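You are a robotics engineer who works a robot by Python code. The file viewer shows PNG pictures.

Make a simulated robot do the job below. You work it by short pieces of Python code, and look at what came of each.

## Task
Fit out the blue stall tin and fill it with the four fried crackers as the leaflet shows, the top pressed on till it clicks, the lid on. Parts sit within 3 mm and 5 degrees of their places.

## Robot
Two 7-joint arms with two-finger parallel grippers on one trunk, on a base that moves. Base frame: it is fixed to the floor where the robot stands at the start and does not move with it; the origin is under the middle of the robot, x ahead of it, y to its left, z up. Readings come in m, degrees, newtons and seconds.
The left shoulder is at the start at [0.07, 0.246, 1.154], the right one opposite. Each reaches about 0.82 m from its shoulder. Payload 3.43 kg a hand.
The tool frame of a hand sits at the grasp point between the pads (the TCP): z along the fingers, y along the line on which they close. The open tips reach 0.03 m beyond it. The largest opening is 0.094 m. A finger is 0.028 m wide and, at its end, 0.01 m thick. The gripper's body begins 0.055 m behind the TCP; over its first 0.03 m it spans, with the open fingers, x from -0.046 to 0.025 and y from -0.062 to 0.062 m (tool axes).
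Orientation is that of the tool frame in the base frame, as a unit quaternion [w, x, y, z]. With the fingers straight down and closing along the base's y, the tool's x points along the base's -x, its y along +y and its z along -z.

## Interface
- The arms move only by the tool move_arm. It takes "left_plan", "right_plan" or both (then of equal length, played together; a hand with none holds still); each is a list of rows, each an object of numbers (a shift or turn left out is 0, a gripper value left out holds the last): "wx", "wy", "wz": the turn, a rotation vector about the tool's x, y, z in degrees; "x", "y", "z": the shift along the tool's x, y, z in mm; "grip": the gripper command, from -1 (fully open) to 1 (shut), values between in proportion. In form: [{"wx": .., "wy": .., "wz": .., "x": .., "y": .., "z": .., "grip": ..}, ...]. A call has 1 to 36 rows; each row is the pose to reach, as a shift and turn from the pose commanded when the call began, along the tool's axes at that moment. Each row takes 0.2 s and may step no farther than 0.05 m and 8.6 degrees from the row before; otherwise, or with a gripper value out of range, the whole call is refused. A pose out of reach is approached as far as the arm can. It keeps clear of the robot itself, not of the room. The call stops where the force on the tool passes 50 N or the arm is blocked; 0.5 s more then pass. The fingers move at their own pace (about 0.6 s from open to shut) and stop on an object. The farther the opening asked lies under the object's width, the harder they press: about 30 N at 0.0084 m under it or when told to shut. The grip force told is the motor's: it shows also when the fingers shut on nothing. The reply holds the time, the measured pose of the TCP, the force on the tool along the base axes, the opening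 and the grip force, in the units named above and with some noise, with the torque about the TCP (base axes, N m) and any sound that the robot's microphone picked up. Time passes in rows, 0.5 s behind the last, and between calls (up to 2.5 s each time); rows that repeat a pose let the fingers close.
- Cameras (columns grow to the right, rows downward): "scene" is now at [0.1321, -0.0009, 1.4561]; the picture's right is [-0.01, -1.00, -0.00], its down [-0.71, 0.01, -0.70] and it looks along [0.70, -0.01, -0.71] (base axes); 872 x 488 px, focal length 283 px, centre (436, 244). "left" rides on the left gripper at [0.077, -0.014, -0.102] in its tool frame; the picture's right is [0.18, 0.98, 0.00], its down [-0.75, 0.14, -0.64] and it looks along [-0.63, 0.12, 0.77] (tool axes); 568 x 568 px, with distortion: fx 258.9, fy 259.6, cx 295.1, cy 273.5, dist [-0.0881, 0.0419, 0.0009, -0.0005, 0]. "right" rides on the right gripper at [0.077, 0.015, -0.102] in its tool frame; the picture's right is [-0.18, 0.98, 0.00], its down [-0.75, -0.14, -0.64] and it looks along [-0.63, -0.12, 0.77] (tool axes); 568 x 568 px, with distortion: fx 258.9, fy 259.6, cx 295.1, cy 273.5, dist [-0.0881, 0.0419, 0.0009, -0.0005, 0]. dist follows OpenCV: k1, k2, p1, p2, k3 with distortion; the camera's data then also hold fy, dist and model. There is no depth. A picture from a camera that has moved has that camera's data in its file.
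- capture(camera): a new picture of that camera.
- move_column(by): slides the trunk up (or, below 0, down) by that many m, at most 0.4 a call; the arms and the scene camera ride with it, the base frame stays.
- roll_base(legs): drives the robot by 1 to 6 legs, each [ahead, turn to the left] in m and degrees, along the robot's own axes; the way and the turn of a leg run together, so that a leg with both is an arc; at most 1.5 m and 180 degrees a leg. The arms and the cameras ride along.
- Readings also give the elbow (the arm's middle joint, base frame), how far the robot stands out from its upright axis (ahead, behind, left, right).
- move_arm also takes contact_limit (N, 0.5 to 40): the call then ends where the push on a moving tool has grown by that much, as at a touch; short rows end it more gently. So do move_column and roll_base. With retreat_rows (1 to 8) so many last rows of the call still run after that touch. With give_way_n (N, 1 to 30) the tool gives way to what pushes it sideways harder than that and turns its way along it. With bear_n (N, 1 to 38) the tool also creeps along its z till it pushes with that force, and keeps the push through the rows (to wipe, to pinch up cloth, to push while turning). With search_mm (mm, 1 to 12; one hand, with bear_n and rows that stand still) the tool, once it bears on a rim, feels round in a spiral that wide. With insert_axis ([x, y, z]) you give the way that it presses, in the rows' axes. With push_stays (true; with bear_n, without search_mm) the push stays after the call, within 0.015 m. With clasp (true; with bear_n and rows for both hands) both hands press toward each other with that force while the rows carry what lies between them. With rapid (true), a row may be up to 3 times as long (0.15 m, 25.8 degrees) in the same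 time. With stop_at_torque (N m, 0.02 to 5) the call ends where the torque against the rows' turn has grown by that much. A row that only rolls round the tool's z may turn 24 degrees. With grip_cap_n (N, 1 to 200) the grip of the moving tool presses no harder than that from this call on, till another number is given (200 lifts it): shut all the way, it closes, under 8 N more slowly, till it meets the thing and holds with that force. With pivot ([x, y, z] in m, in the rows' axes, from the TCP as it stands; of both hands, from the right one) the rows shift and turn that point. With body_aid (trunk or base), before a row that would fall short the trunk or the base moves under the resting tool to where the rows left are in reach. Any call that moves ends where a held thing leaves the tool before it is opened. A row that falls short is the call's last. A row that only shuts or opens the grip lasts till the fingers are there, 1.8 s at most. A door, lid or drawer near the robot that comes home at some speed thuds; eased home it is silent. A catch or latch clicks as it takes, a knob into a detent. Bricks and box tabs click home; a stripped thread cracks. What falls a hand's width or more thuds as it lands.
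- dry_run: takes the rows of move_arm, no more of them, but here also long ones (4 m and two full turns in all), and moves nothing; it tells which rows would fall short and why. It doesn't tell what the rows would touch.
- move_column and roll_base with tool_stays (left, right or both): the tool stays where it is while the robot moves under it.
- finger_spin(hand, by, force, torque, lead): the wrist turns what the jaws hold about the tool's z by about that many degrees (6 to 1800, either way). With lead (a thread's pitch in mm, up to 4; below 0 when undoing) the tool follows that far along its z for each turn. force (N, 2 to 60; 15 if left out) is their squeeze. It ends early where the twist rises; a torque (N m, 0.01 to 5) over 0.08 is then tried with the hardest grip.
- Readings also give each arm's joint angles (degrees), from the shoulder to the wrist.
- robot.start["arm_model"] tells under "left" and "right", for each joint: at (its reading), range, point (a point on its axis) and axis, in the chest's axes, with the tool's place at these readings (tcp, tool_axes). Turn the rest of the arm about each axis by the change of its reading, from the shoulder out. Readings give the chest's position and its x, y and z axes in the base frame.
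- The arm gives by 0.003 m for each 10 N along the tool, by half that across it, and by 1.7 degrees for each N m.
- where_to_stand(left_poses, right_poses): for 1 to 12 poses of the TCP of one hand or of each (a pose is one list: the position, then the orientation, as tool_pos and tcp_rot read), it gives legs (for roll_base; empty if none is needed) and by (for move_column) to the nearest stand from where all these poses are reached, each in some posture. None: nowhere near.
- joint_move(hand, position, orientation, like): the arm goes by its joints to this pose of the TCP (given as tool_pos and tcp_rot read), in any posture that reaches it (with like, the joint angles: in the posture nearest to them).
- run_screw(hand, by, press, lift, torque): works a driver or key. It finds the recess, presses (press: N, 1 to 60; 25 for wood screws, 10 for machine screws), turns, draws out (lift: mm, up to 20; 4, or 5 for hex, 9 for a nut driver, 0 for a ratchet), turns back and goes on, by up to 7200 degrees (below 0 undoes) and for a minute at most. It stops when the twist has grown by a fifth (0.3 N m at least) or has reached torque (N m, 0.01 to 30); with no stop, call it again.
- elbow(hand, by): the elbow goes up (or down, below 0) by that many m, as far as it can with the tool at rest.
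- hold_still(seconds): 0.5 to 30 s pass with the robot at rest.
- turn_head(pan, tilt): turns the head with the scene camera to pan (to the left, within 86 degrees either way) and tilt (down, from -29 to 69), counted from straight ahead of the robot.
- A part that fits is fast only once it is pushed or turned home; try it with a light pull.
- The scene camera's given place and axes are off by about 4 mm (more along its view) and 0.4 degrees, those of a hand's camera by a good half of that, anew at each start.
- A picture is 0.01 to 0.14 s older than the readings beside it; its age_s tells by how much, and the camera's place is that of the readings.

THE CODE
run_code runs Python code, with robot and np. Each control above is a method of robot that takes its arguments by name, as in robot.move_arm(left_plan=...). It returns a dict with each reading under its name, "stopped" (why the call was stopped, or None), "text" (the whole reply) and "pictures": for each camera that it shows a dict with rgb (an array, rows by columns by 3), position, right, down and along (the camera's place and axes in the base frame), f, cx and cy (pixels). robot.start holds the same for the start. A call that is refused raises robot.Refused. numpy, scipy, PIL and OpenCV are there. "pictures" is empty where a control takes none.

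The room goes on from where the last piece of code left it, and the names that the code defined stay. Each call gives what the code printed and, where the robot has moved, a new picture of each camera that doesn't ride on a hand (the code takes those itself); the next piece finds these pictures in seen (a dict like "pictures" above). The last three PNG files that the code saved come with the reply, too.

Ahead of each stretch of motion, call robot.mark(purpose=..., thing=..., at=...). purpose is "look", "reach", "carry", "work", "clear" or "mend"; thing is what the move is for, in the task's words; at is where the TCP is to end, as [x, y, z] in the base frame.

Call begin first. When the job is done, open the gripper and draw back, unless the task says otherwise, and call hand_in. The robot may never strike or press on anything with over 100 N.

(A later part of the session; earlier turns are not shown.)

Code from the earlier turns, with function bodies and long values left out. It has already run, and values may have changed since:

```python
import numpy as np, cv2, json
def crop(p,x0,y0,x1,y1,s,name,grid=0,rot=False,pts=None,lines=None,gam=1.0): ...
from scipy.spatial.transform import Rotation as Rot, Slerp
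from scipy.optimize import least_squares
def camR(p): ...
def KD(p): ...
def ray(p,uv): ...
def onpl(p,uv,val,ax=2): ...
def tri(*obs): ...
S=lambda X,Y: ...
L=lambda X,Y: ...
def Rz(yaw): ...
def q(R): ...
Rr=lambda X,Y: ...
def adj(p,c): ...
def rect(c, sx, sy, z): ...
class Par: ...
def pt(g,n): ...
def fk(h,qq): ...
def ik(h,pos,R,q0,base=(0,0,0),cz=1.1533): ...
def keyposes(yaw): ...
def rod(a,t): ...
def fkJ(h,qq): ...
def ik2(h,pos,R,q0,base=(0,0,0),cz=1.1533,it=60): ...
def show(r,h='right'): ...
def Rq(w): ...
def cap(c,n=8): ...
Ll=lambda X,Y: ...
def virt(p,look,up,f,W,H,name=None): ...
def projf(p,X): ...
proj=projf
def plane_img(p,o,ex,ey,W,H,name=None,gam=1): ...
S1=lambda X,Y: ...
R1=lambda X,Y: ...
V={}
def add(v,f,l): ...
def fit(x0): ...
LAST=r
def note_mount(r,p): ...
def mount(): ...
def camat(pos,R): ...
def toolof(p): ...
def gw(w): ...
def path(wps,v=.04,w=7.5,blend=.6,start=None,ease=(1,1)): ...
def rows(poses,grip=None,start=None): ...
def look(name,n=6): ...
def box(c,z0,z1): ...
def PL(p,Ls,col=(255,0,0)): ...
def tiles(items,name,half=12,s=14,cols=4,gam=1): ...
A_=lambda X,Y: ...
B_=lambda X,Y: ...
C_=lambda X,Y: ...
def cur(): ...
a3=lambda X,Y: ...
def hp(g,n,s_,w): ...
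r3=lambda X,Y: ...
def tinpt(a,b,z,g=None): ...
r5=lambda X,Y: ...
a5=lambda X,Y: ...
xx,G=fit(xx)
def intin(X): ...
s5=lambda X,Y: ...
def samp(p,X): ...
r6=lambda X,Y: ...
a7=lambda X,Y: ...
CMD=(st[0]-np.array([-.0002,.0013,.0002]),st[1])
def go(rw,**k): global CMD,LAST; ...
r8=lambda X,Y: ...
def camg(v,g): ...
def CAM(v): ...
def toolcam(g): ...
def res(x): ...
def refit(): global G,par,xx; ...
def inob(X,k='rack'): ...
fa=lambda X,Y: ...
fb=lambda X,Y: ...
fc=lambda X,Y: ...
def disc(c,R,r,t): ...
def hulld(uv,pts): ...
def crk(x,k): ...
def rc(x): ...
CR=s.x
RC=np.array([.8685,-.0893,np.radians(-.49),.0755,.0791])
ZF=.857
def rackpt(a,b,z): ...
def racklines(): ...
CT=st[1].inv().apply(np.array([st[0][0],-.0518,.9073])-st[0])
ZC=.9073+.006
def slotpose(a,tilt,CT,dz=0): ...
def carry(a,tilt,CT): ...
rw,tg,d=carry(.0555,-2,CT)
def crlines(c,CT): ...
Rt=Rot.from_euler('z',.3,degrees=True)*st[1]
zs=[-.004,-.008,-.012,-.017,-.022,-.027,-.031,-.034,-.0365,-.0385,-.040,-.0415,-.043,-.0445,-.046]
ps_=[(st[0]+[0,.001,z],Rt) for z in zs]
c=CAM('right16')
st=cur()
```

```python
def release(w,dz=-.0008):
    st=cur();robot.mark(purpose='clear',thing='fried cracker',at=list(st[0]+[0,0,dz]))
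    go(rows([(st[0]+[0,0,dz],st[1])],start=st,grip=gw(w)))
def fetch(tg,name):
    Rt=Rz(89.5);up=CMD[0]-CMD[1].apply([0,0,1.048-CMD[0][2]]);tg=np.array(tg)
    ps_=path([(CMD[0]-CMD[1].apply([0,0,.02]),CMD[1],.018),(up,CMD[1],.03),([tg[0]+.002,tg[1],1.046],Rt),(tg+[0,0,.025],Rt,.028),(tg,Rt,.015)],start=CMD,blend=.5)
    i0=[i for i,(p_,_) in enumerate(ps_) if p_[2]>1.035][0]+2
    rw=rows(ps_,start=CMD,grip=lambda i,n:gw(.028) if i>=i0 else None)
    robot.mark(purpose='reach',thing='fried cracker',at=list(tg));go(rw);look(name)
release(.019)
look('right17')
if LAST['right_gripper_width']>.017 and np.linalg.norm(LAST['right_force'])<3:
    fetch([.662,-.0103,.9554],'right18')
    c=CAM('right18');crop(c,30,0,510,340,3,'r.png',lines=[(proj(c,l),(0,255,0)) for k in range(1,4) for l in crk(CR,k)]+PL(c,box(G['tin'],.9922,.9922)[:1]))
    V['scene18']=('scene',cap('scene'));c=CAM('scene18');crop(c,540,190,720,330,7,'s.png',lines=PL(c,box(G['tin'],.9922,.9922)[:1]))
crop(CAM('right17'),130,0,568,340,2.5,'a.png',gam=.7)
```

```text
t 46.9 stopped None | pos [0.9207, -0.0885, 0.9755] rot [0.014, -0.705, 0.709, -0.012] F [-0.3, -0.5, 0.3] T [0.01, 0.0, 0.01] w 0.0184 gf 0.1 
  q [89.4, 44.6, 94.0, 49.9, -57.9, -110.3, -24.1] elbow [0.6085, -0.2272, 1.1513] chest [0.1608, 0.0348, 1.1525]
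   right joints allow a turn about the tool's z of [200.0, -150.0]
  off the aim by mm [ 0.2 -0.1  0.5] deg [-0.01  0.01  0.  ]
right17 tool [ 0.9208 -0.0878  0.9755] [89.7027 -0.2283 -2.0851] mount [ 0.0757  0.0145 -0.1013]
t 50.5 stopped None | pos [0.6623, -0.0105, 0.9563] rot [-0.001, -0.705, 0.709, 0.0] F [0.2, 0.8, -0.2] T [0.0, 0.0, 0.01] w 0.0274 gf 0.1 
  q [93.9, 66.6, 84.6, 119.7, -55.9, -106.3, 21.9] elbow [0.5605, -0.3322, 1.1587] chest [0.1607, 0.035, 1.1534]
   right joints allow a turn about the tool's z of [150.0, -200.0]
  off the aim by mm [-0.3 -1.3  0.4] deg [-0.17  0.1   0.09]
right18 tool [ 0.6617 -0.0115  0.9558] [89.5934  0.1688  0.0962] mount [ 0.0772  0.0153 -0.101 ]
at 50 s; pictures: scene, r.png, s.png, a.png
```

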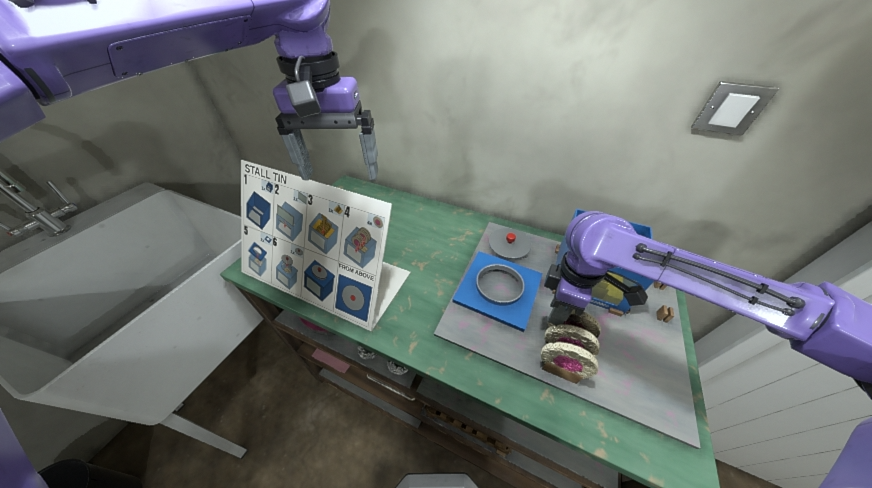

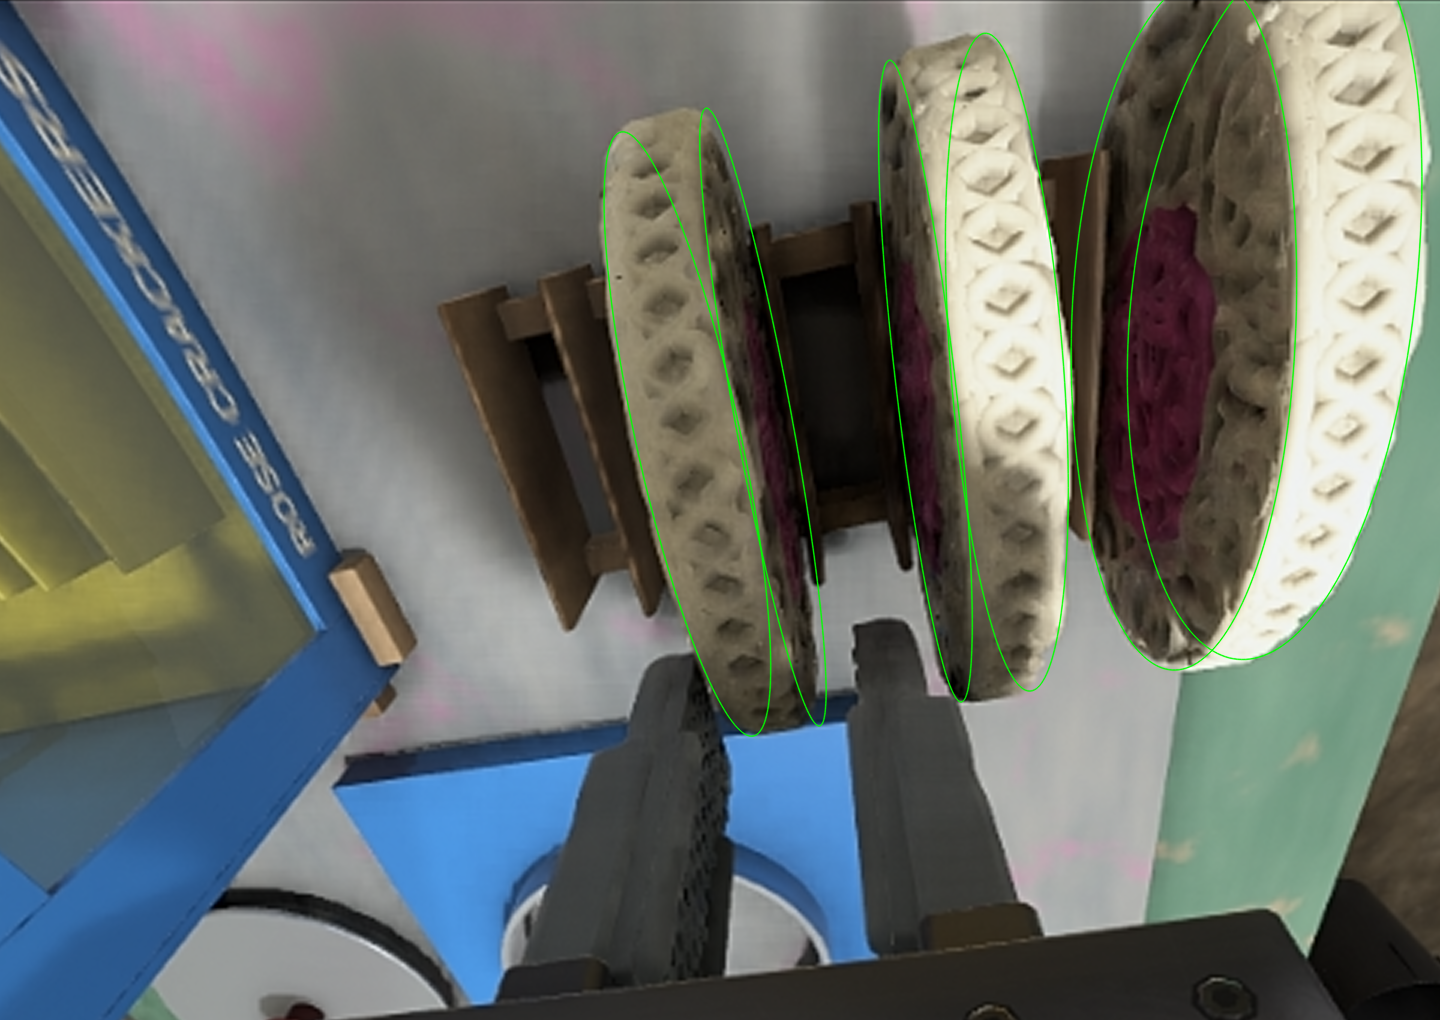

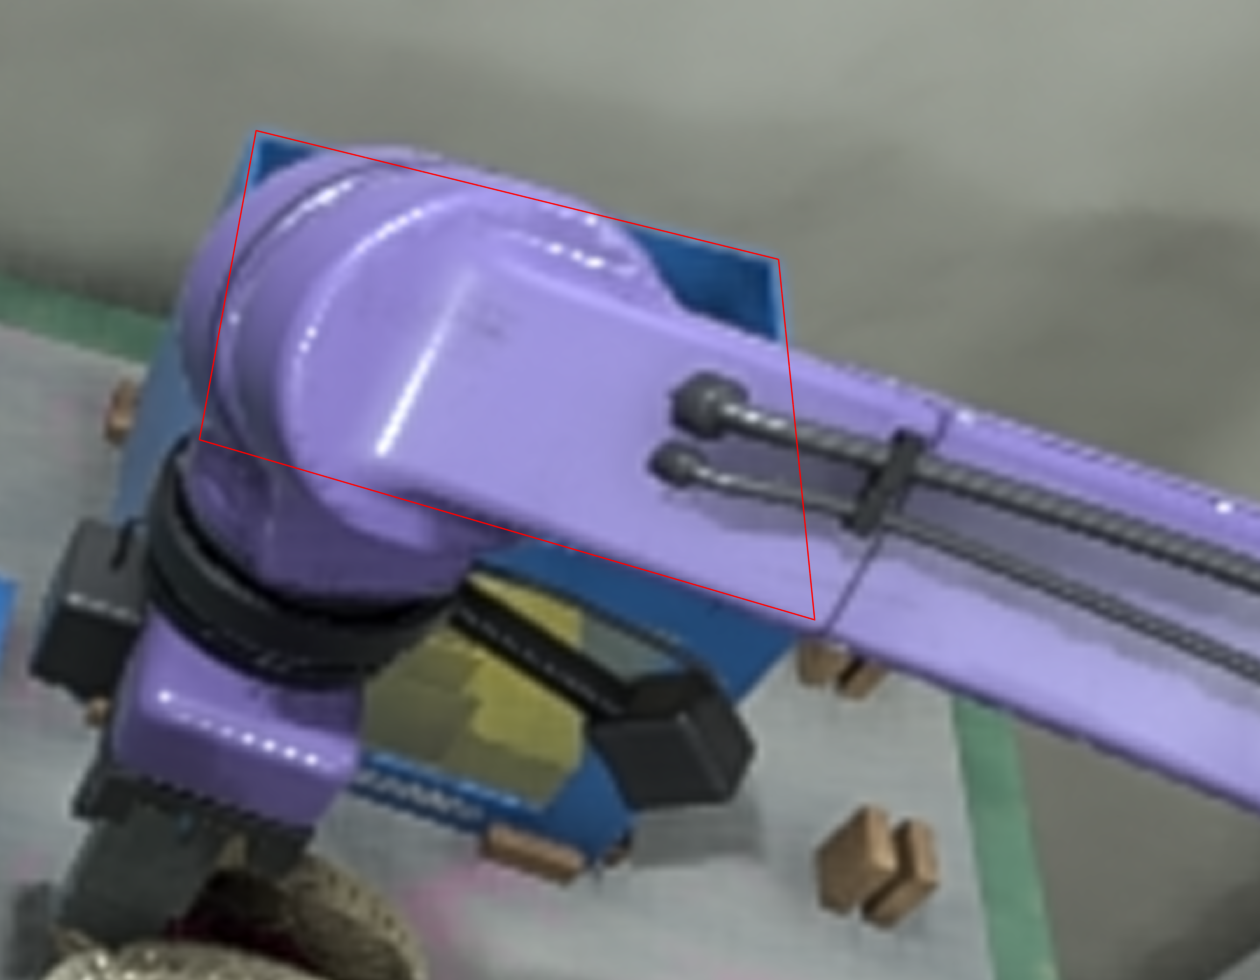

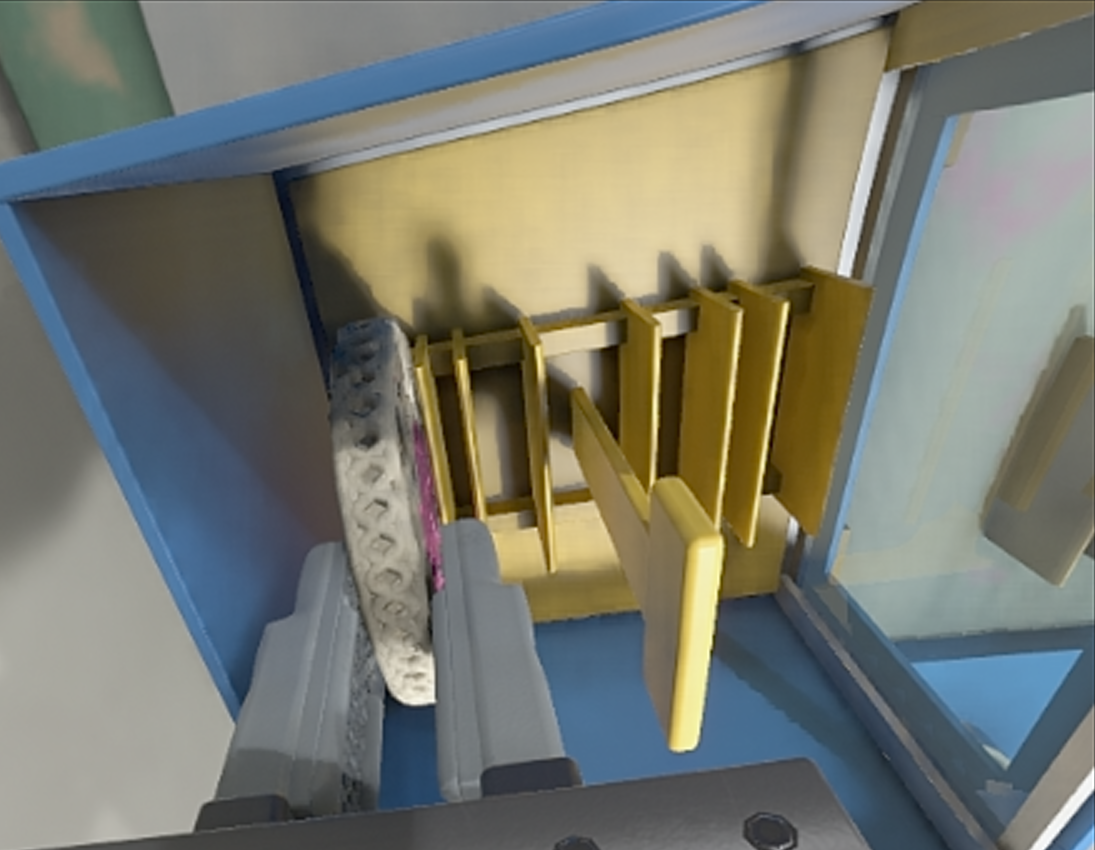

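```python
def pinch(cy,cz):
    go([dict(grip=1.0)],grip_cap_n=5)
    st=cur();CT=st[1].inv().apply(np.array([st[0][0],cy,cz])-st[0]);CT[1]=0;print(CT);return CT
RC[1]=-.0878;RC[0]=.8685
CT=pinch(-.0513,.9074);look('right19')
if .012<LAST['right_gripper_width']<.017:
    rw,tg,d=carry(.0247,0,CT)
    if 'fall short' not in d:
        robot.mark(purpose='carry',thing='fried cracker',at=list(tg))
        go(rw);look('right20');c=CAM('right20')
        crop(c,60,0,568,340,2.9,'r.png',lines=PL(c,racklines())+crlines(c,CT)+PL(c,box(G['tin'],.9922,.9922)[:1]),gam=.7)
```

```text
t 52.2 stopped None | pos [0.6626, -0.0107, 0.9568] rot [0.0, -0.705, 0.709, -0.001] F [1.3, 1.5, 0.5] T [0.03, -0.1, 0.0] w 0.0145 gf 6.0 
  q [94.0, 66.7, 84.5, 119.8, -56.1, -106.2, 21.9] elbow [0.5605, -0.3322, 1.1587] chest [0.1608, 0.0352, 1.1534]
   left_mean force [-0.16, 0.28, 0.23]
   right_mean force [0.49, 0.23, 0.4]
   right joints allow a turn about the tool's z of [150.0, -200.0]
  off the aim by mm [ 0.2 -1.4  1.4] deg [-0.04 -0.18  0.02]
[0.0393 0.     0.0495]
right19 tool [ 0.6622 -0.0119  0.9569] [89.5437  0.0753 -0.1564] mount [ 0.0776  0.0154 -0.1014]
[[-204.0, -129.0], [-204.0, -107.0], [-203.0, -73.0], [-199.0, -36.0], [-179.0, -10.0], [-146.0, 8.0], [-113.0, 18.0], [-80.0, 20.0], [-47.0, 20.0], [-14.0, 20.0], [15.0, 17.0], [26.0, 1.0], [27.0, -22.0], [28.0, -45.0], [28.0, -66.0], [28.0, -84.0], [28.0, -89.0]]
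every row is in reach
t 56.0 stopped None | pos [0.8932, -0.0495, 1.0035] rot [0.0, -0.705, 0.709, 0.0] F [0.5, 0.3, 0.1] T [0.02, -0.04, -0.03] w 0.0145 gf 5.9 
  q [91.4, 43.8, 95.2, 56.2, -53.0, -117.8, -12.9] elbow [0.6094, -0.2266, 1.1616] chest [0.1586, 0.034, 1.154]
   right joints allow a turn about the tool's z of [230.0, -170.0]
  off the aim by mm [ 0.5 -0.5 -0.5] deg [-0.09  0.04  0.15]
right20 tool [ 0.894  -0.0492  1.0024] [89.6557  0.0881  0.0332] mount [ 0.076   0.0139 -0.1003]
at 56 s; pictures: scene, r.png
```

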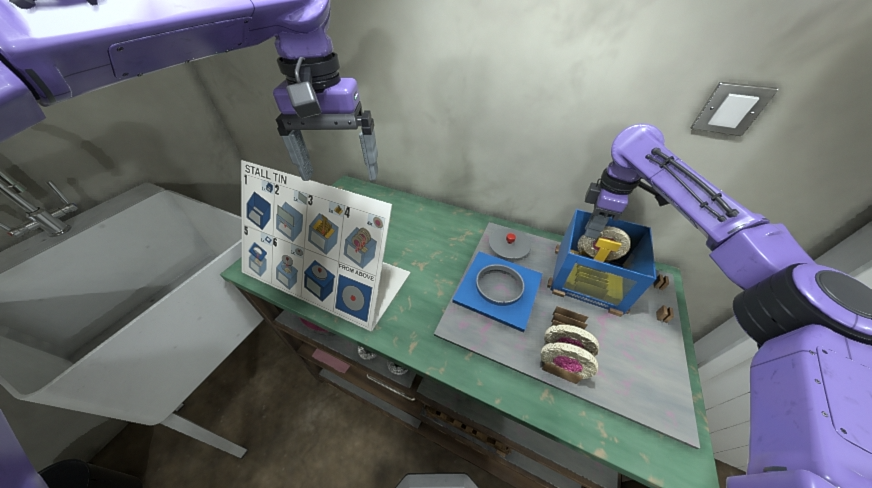

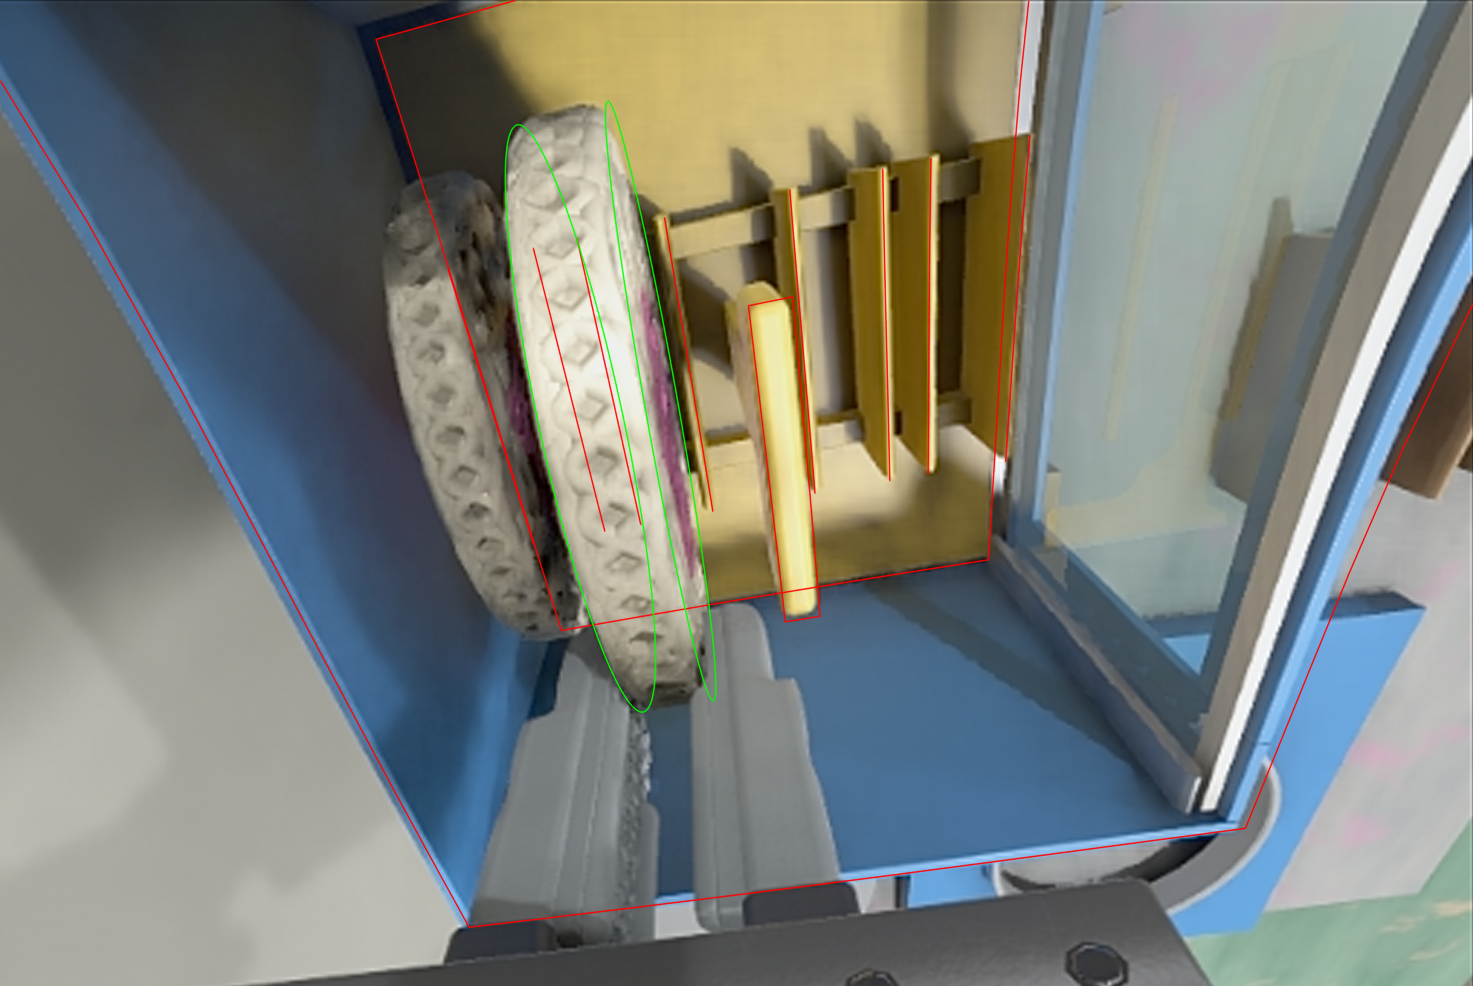

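```python
def fitcr(obs_,a0):
    def mk(x): return disc(rackpt(x[0],x[1],ZC-ZF+x[2]),Rot.from_euler('ZY',[RC[2]+x[4],x[3]]),.0498,.013)
    def f(x): return np.concatenate([hulld(proj(CAM(v),np.vstack(mk(x))),[fn(*a) for a in pts])/.6 for v,fn,pts in obs_]+[[x[2]/.001,x[4]/.015,(x[0]-a0-.035*x[3])/.001]])
    x=least_squares(f,[a0,0,0,0,0],x_scale=1e-3).x;print('cracker a,b,dz mm',np.round(x[:3]*1000,1),'lean,yaw',np.round(np.degrees(x[3:]),1));return x
r20=lambda X,Y:(60+X/2.9,Y/2.9)
x1=fitcr([('right20',r20,[(385,260),(400,380),(440,510),(490,615),(540,640),(450,171),(400,200)])],.0555)
def lower(dx,dy,name):
    st=cur();h=(st[0]+st[1].apply(CT))[2]-ZC
    zs=[-h+a for a in[.036,.032,.028,.023,.018,.013,.009,.006,.0035,.0015,0,-.0015,-.003,-.0045]]
    robot.mark(purpose='carry',thing='fried cracker',at=list(st[0]+[dx,dy,-h]))
    go(rows([(st[0]+[dx,dy,z],st[1]) for z in zs],start=st),contact_limit=2)
    look(name);c=CAM(name)
    crop(c,60,0,568,340,2.9,'r.png',lines=PL(c,racklines())+crlines(c,CT)+PL(c,box(G['tin'],.9922,.9922)[:1]),gam=.7)
    st=cur();print(st[0]+st[1].apply(CT))
if x1[0]+.042*x1[3]-.007>.0455: lower(-.0003,.0012,'right21')
```

```text
cracker a,b,dz mm [55.7  0.  -0.3] lean,yaw [ 1.6 -0.6]
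t 59.1 stopped stopped in row 13 (right hand): the force on the tool changed by as much as was asked; the commanded pose now lies on the row's line, as far along as the tool got | pos [0.8928, -0.0484, 0.9629] rot [-0.001, -0.705, 0.709, 0.001] F [-0.5, -1.3, -0.2] T [0.02, -0.03, 0.04] w 0.0145 gf 6.2 
  q [88.2, 43.9, 93.5, 56.6, -56.2, -111.2, -16.0] elbow [0.6088, -0.2272, 1.1483] chest [0.1586, 0.034, 1.1539]
   right joints allow a turn about the tool's z of [200.0, -160.0]
   stopped in row 13 (right hand) the force on the tool changed by as much as was asked; the commanded pose now lies on the row's line, as far along as the tool got
  off the aim by mm [-0.  -0.2  3.6] deg [-0.06  0.09 -0.02]
right21 tool [ 0.8933 -0.0478  0.9623] [89.529   0.0772  0.103 ] mount [ 0.0756  0.0145 -0.1008]
[ 0.8929 -0.0871  0.9128]
at 59 s; pictures: scene, r.png
```

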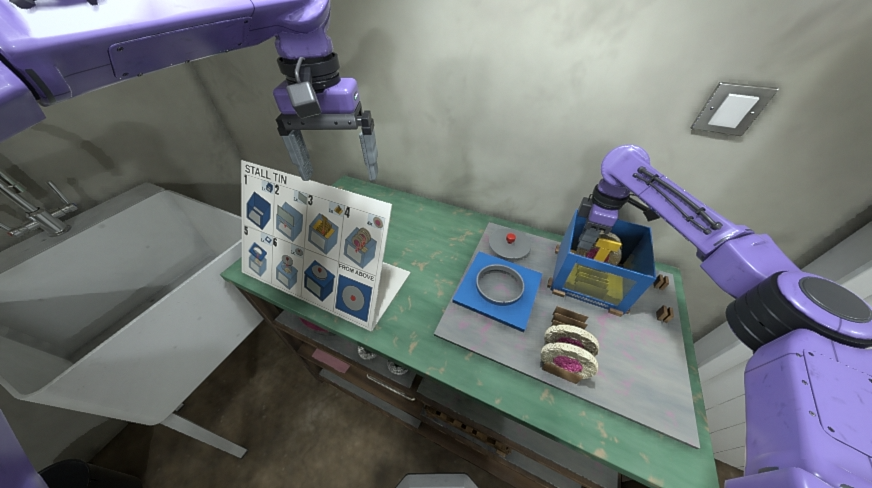

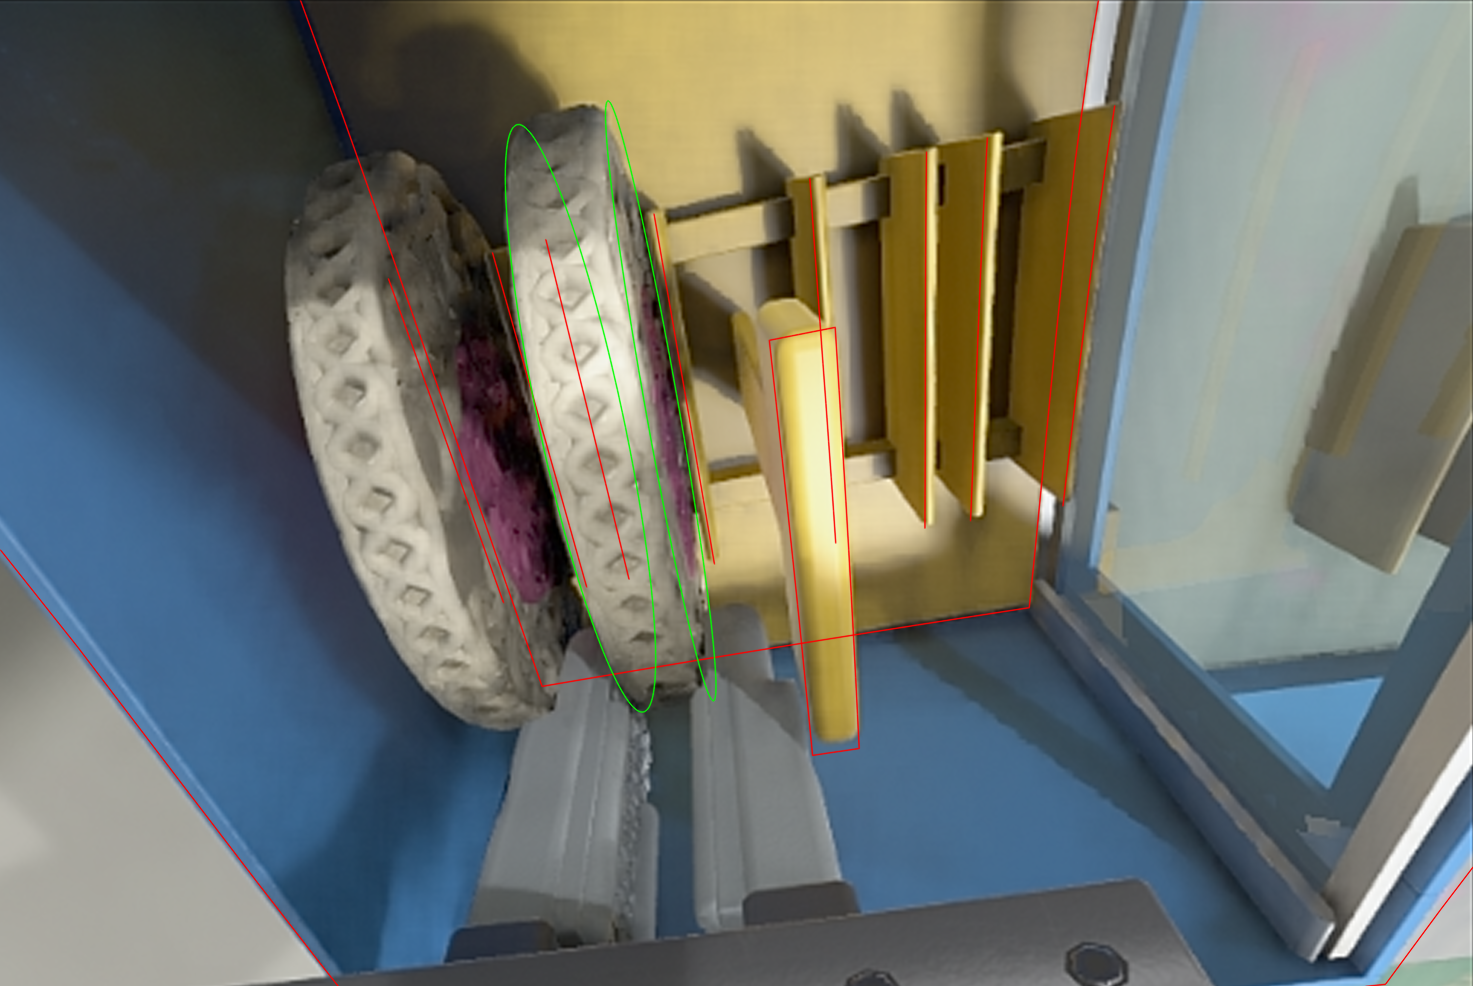

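```python
release(.0195,-.0003);look('right22')
if LAST['right_gripper_width']>.017 and np.linalg.norm(LAST['right_force'])<3:
    fetch([.6228,-.0085,.9545],'right23')
    c=CAM('right23');crop(c,30,0,510,340,3,'r.png',lines=[(proj(c,l),(0,255,0)) for k in range(2,4) for l in crk(CR,k)])
crop(CAM('right22'),60,0,568,340,2,'a.png',gam=.7)
```

```text
t 60.1 stopped None | pos [0.8932, -0.0483, 0.9624] rot [-0.001, -0.705, 0.709, -0.001] F [0.4, 0.2, 0.0] T [0.0, 0.01, -0.05] w 0.0205 gf 0.0 
  q [88.1, 43.8, 93.5, 56.4, -56.3, -111.1, -16.2] elbow [0.6096, -0.2243, 1.1482] chest [0.1585, 0.034, 1.154]
   right joints allow a turn about the tool's z of [200.0, -160.0]
  off the aim by mm [ 0.4  0.1 -0.2] deg [-0.03 -0.03  0.03]
right22 tool [ 0.8937 -0.0477  0.9618] [89.5575  0.1094  0.0652] mount [ 0.0758  0.0142 -0.1006]
t 63.9 stopped None | pos [0.622, -0.0075, 0.9563] rot [0.0, -0.705, 0.709, -0.001] F [-0.8, 0.1, -0.9] T [0.01, -0.03, 0.01] w 0.0274 gf 0.0 
  q [92.9, 68.0, 85.7, 127.2, -56.3, -106.8, 28.4] elbow [0.5576, -0.3332, 1.159] chest [0.1583, 0.0341, 1.1539]
   right joints allow a turn about the tool's z of [150.0, -220.0]
  off the aim by mm [-1.1  0.2  2.3] deg [-0.2  -0.03  0.02]
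right23 tool [ 0.6217 -0.0083  0.9568] [89.5251  0.1957 -0.0352] mount [ 0.0769  0.015  -0.1019]
at 64 s; pictures: scene, r.png, a.png
```

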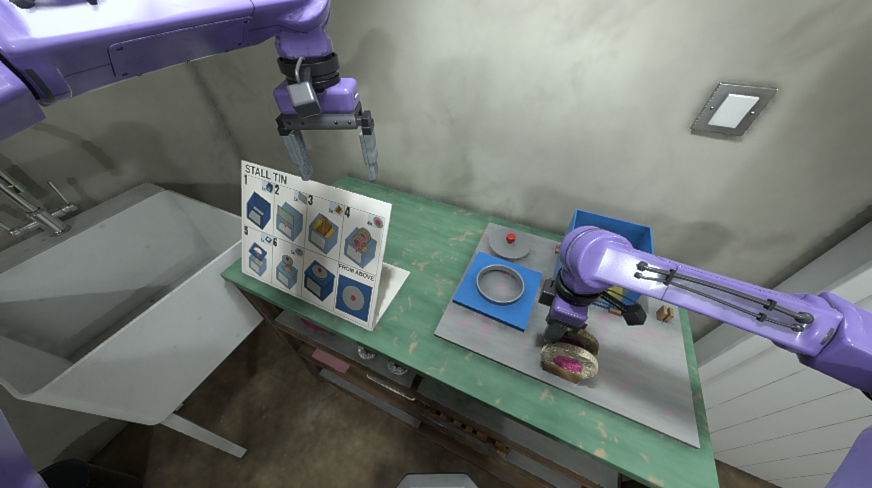

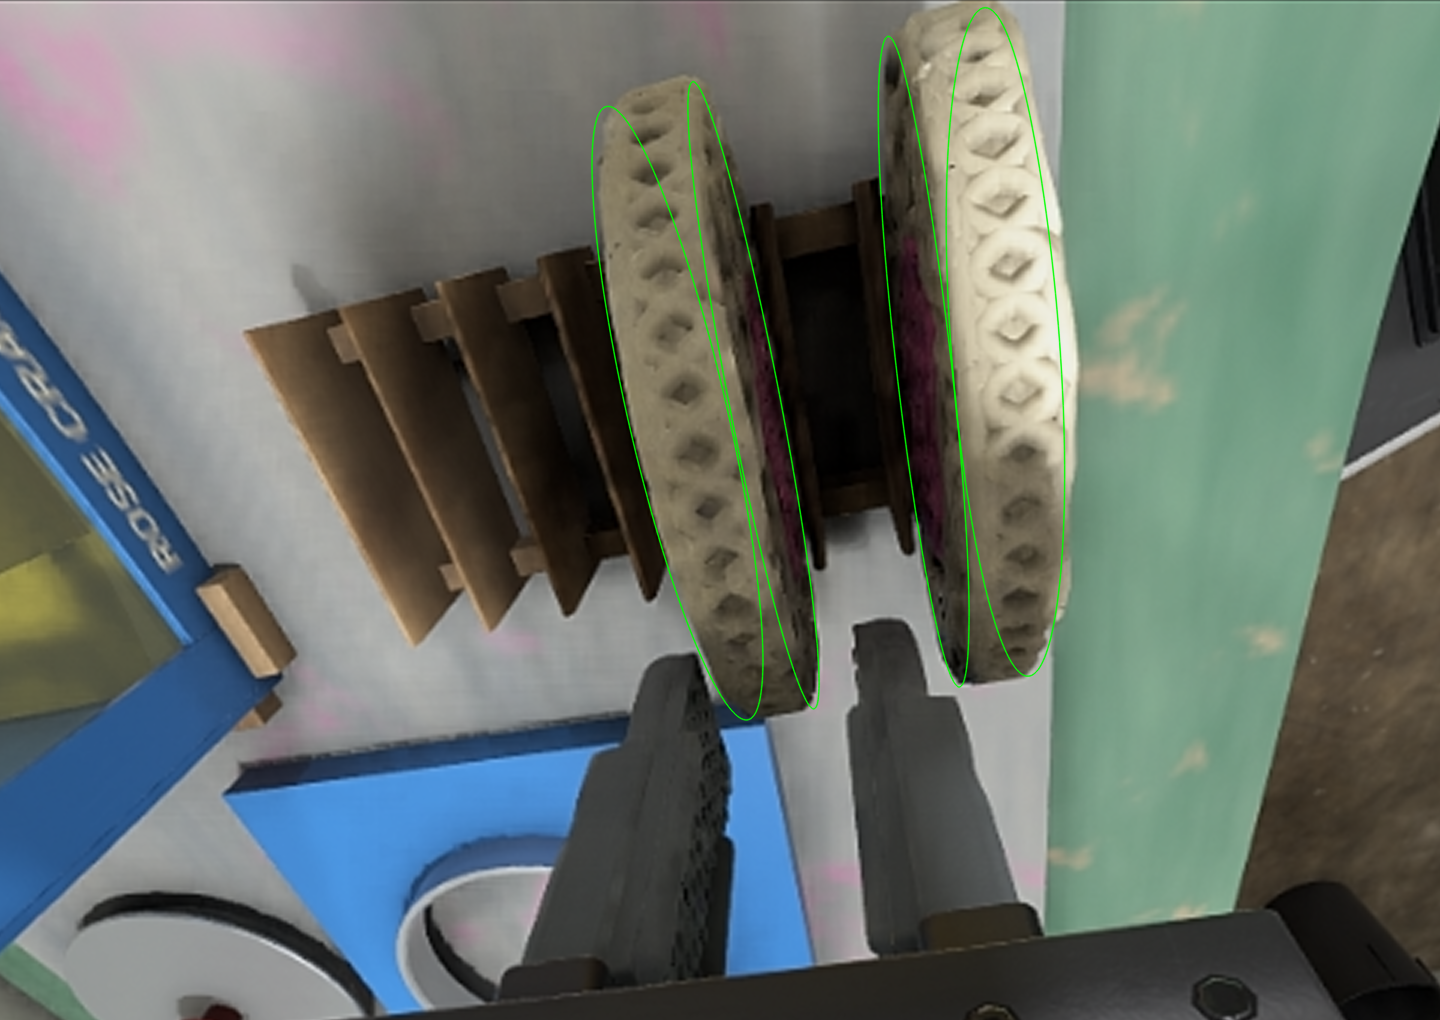

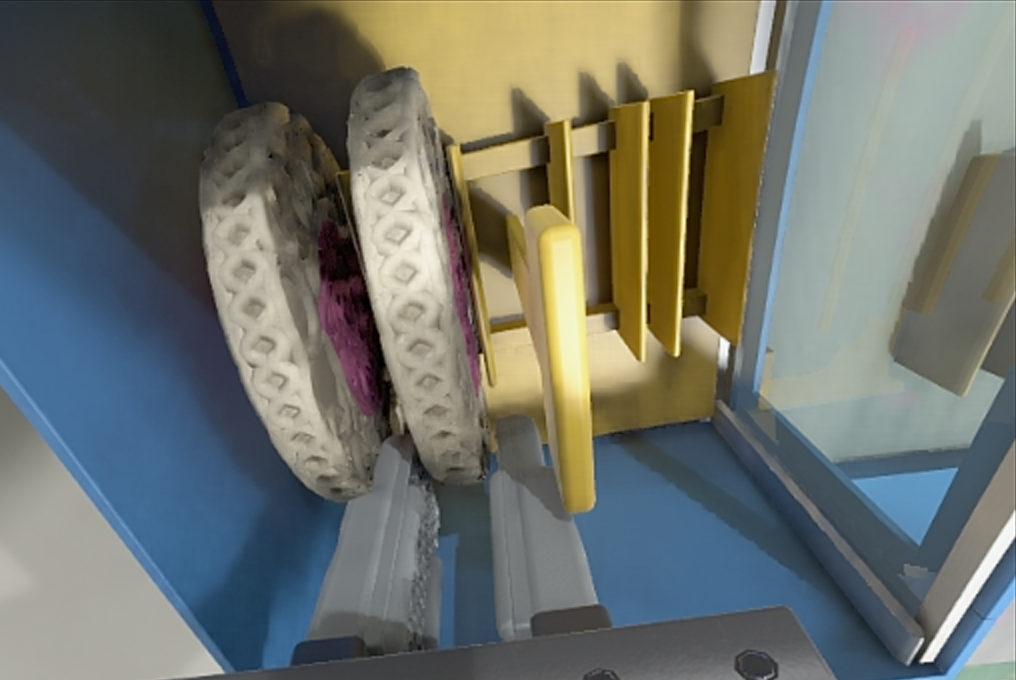

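```python
def pinch(cy,cz,d=None):
    rw=[dict(grip=1.0)]
    if d is not None:
        st=cur();rw=rows([(st[0]+d,st[1])],start=st);rw.append(dict(rw[-1],grip=1.0))
    go(rw,grip_cap_n=5)
    st=cur();CT=st[1].inv().apply(np.array([st[0][0],cy,cz])-st[0]);CT[1]=0;print(CT);return CT
CT=pinch(-.0516,.9073,[.0005,-.001,-.0025]);look('right24')
if .012<LAST['right_gripper_width']<.017:
    rw,tg,d=carry(-.0247,0,CT)
    if 'fall short' not in d:
        robot.mark(purpose='carry',thing='fried cracker',at=list(tg))
        go(rw);look('right25');c=CAM('right25')
        crop(c,60,0,568,340,2.9,'r.png',lines=PL(c,racklines())+crlines(c,CT)+PL(c,box(G['tin'],.9922,.9922)[:1]),gam=.7)
        st=cur();print(st[0]+st[1].apply(CT),rackpt(-.0247,0,0))
```

```text
t 65.1 stopped None | pos [0.6222, -0.0088, 0.9545] rot [0.0, -0.705, 0.709, -0.001] F [0.8, 0.2, 0.1] T [-0.03, 0.04, 0.02] w 0.0146 gf 6.4 
  q [92.7, 68.3, 85.4, 127.3, -56.8, -106.4, 27.9] elbow [0.5571, -0.3379, 1.1583] chest [0.1584, 0.0341, 1.1539]
   right joints allow a turn about the tool's z of [150.0, -220.0]
  off the aim by mm [-0.4 -0.4  0.6] deg [-0.11 -0.06  0.05]
[0.0417 0.     0.0458]
right24 tool [ 0.6226 -0.0098  0.9531] [89.5583  0.1505 -0.0664] mount [ 0.0772  0.0143 -0.0999]
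[[-243.0, -128.0], [-243.0, -104.0], [-242.0, -68.0], [-237.0, -31.0], [-211.0, -7.0], [-176.0, 9.0], [-141.0, 19.0], [-106.0, 20.0], [-72.0, 20.0], [-40.0, 19.0], [-24.0, 5.0], [-22.0, -19.0], [-22.0, -43.0], [-21.0, -65.0], [-21.0, -83.0], [-21.0, -89.0]]
every row is in reach
t 68.7 stopped None | pos [0.8443, -0.047, 1.0] rot [0.0, -0.705, 0.709, -0.001] F [-0.3, -0.3, -0.4] T [-0.01, 0.01, -0.03] w 0.0146 gf 6.2 
  q [91.8, 52.8, 93.5, 75.0, -51.2, -116.9, -3.5] elbow [0.5934, -0.2691, 1.1587] chest [0.1587, 0.034, 1.1535]
   right joints allow a turn about the tool's z of [240.0, -190.0]
  off the aim by mm [2.5 0.3 2.7] deg [-0.1  -0.03  0.07]
right25 tool [ 0.8466 -0.0457  1.0018] [89.5871  0.0987 -0.0339] mount [ 0.075   0.0123 -0.1031]
[ 0.8463 -0.0875  0.956 ] [ 0.8438 -0.0876  0.857 ]
at 69 s; pictures: scene, r.png
```

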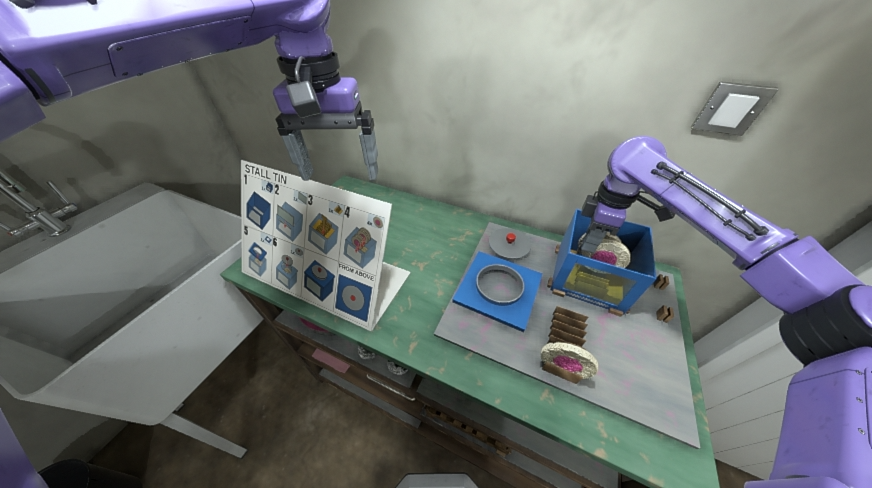

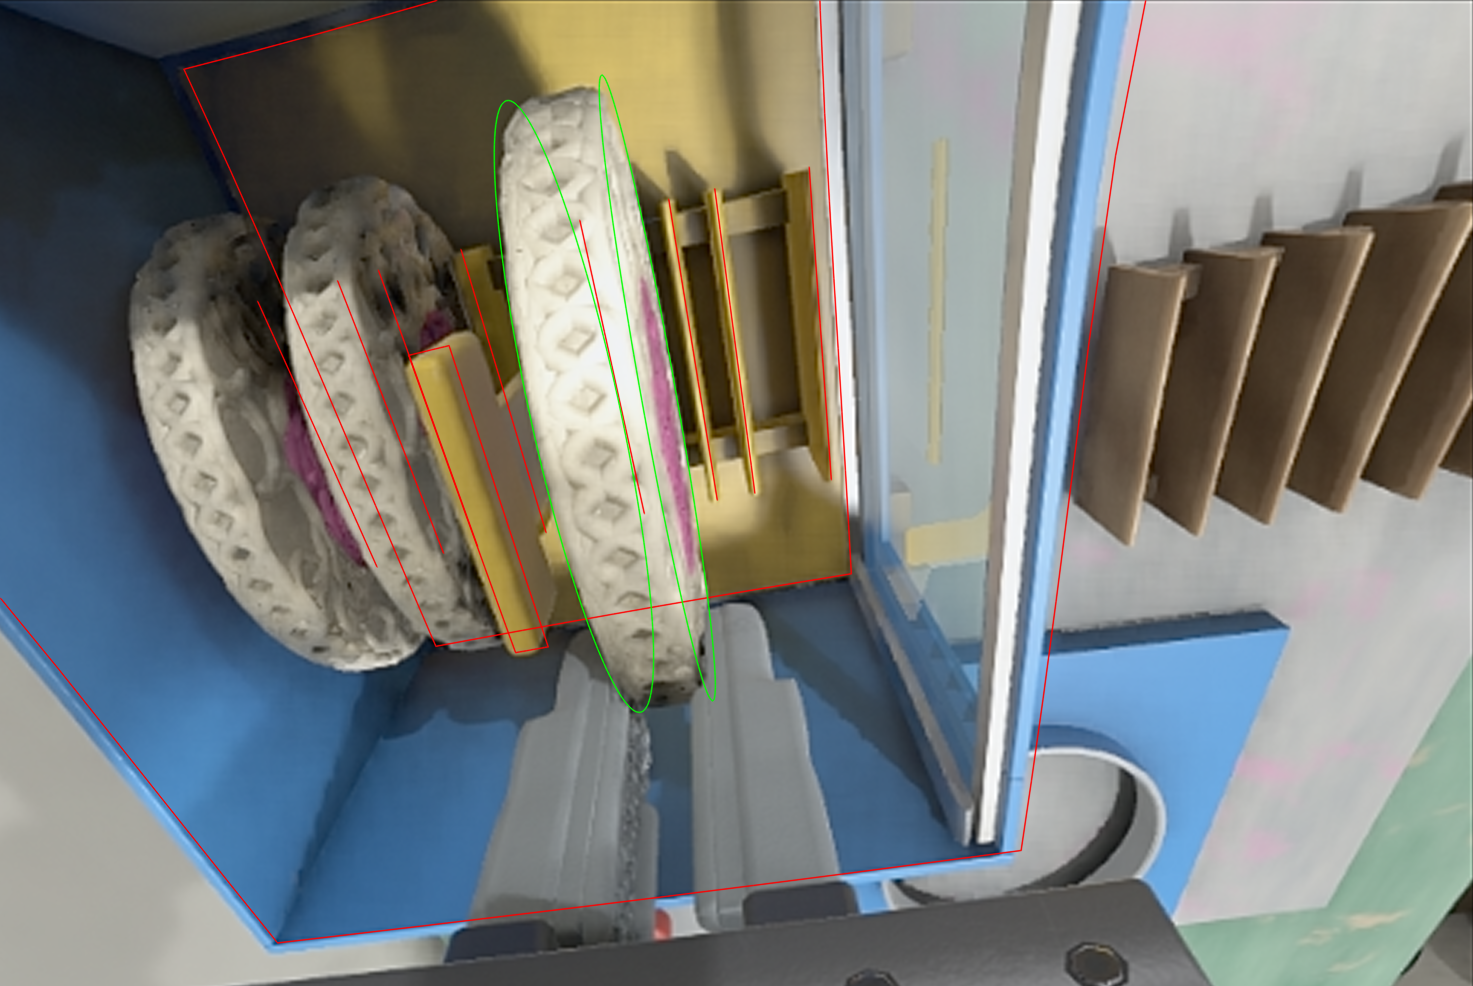

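```python
lower(-.0014,0,'right26')
```

```text
t 71.4 stopped stopped in row 11 (right hand): the force on the tool changed by as much as was asked; the commanded pose now lies on the row's line, as far along as the tool got | pos [0.8429, -0.0454, 0.9609] rot [-0.001, -0.705, 0.709, -0.001] F [-0.1, -0.9, 0.2] T [0.01, -0.01, -0.02] w 0.0146 gf 6.3 
  q [88.3, 53.1, 92.9, 75.9, -55.3, -111.3, -5.9] elbow [0.5943, -0.2737, 1.1441] chest [0.1593, 0.0348, 1.1494]
   right joints allow a turn about the tool's z of [190.0, -170.0]
   stopped in row 11 (right hand) the force on the tool changed by as much as was asked; the commanded pose now lies on the row's line, as far along as the tool got
  off the aim by mm [-0.3 -0.1  9. ] deg [-0.25 -0.02  0.14]
right26 tool [ 0.8429 -0.0459  0.9614] [89.662   0.2644 -0.0292] mount [ 0.0767  0.0146 -0.102 ]
[ 0.8427 -0.0878  0.9158]
at 71 s; pictures: scene, r.png
```

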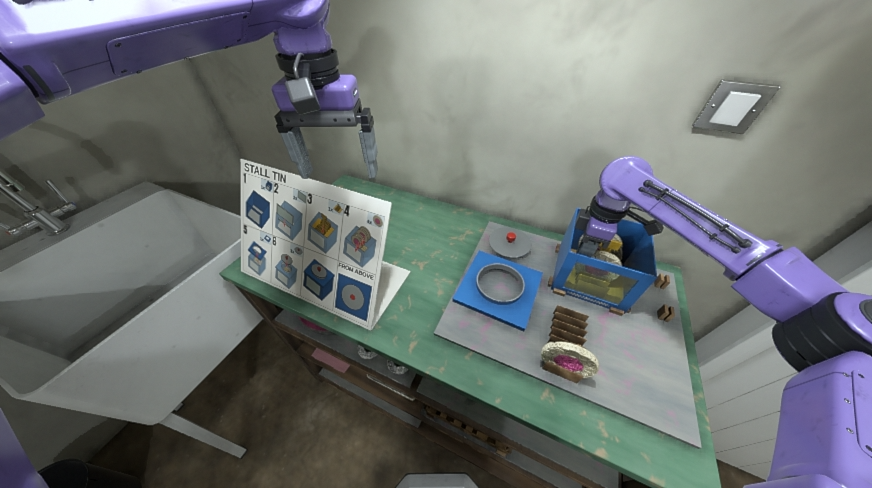

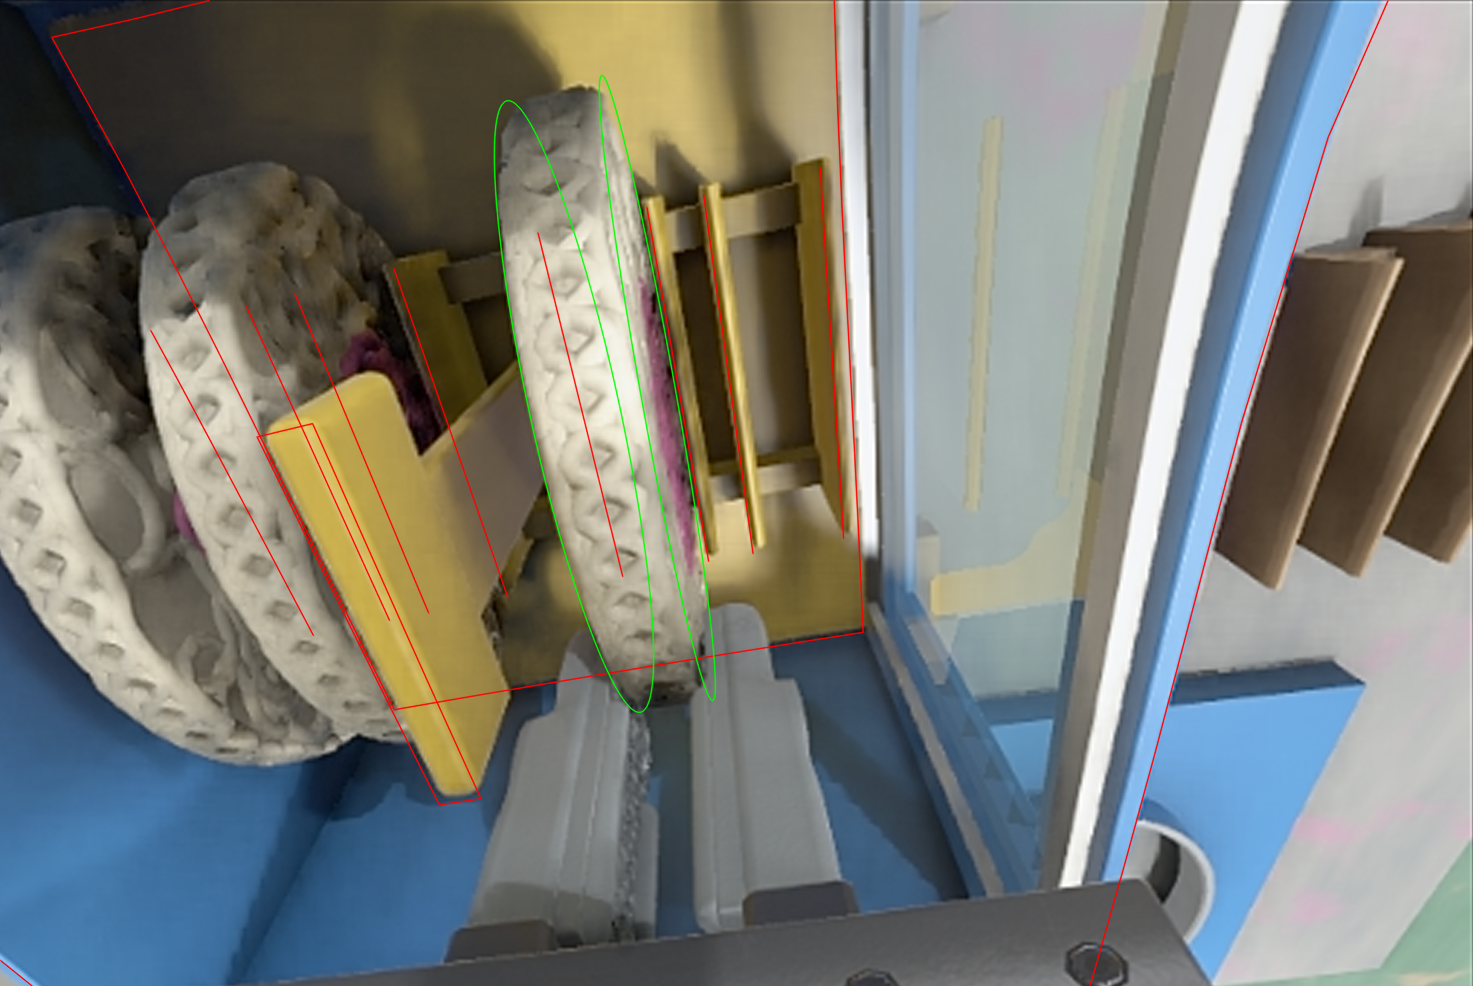

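```python
release(.0195,-.0012);look('right27')
if LAST['right_gripper_width']>.017 and np.linalg.norm(LAST['right_force'])<3:
    fetch([.5828,-.0508,.9685],'right28')
    c=CAM('right28');crop(c,30,0,510,340,3,'r.png',lines=[(proj(c,l),(0,255,0)) for k in range(3,4) for l in crk(CR,k)])
crop(CAM('right27'),0,0,568,340,2,'a.png',gam=.7)
V['scene28']=('scene',cap('scene'));c=CAM('scene28');crop(c,540,190,720,330,7,'s.png',lines=PL(c,box(G['tin'],.9922,.9922)[:1]))
```

```text
t 72.2 stopped None | pos [0.8424, -0.0457, 0.9605] rot [-0.001, -0.705, 0.709, -0.001] F [-0.1, 0.1, -1.7] T [0.01, 0.0, 0.02] w 0.0198 gf 0.2 
  q [88.2, 53.2, 92.8, 76.1, -55.4, -111.2, -5.9] elbow [0.5932, -0.2751, 1.1445] chest [0.1592, 0.0348, 1.1494]
   right joints allow a turn about the tool's z of [190.0, -170.0]
  off the aim by mm [-0.5 -0.3  0.8] deg [ 0.02 -0.01 -0.  ]
right27 tool [ 0.8425 -0.0461  0.961 ] [89.6582  0.2437 -0.0386] mount [ 0.0767  0.0146 -0.102 ]
t 75.6 stopped None | pos [0.5826, -0.0495, 0.9681] rot [0.001, -0.704, 0.71, 0.002] F [0.3, -0.3, 0.5] T [-0.03, 0.0, 0.0] w 0.0275 gf 0.1 
  q [97.7, 79.5, 83.7, 138.5, -53.0, -109.0, 29.2] elbow [0.5181, -0.38, 1.1577] chest [0.1602, 0.0349, 1.1506]
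   right joints allow a turn about the tool's z of [140.0, -200.0]
  off the aim by mm [ 0.6  2.4 -0.2] deg [ 0.08  0.08 -0.05]
right28 tool [ 0.5834 -0.0485  0.9683] [89.4563 -0.0805  0.0804] mount [ 0.075   0.0138 -0.1018]
at 76 s; pictures: scene, r.png, a.png, s.png
```

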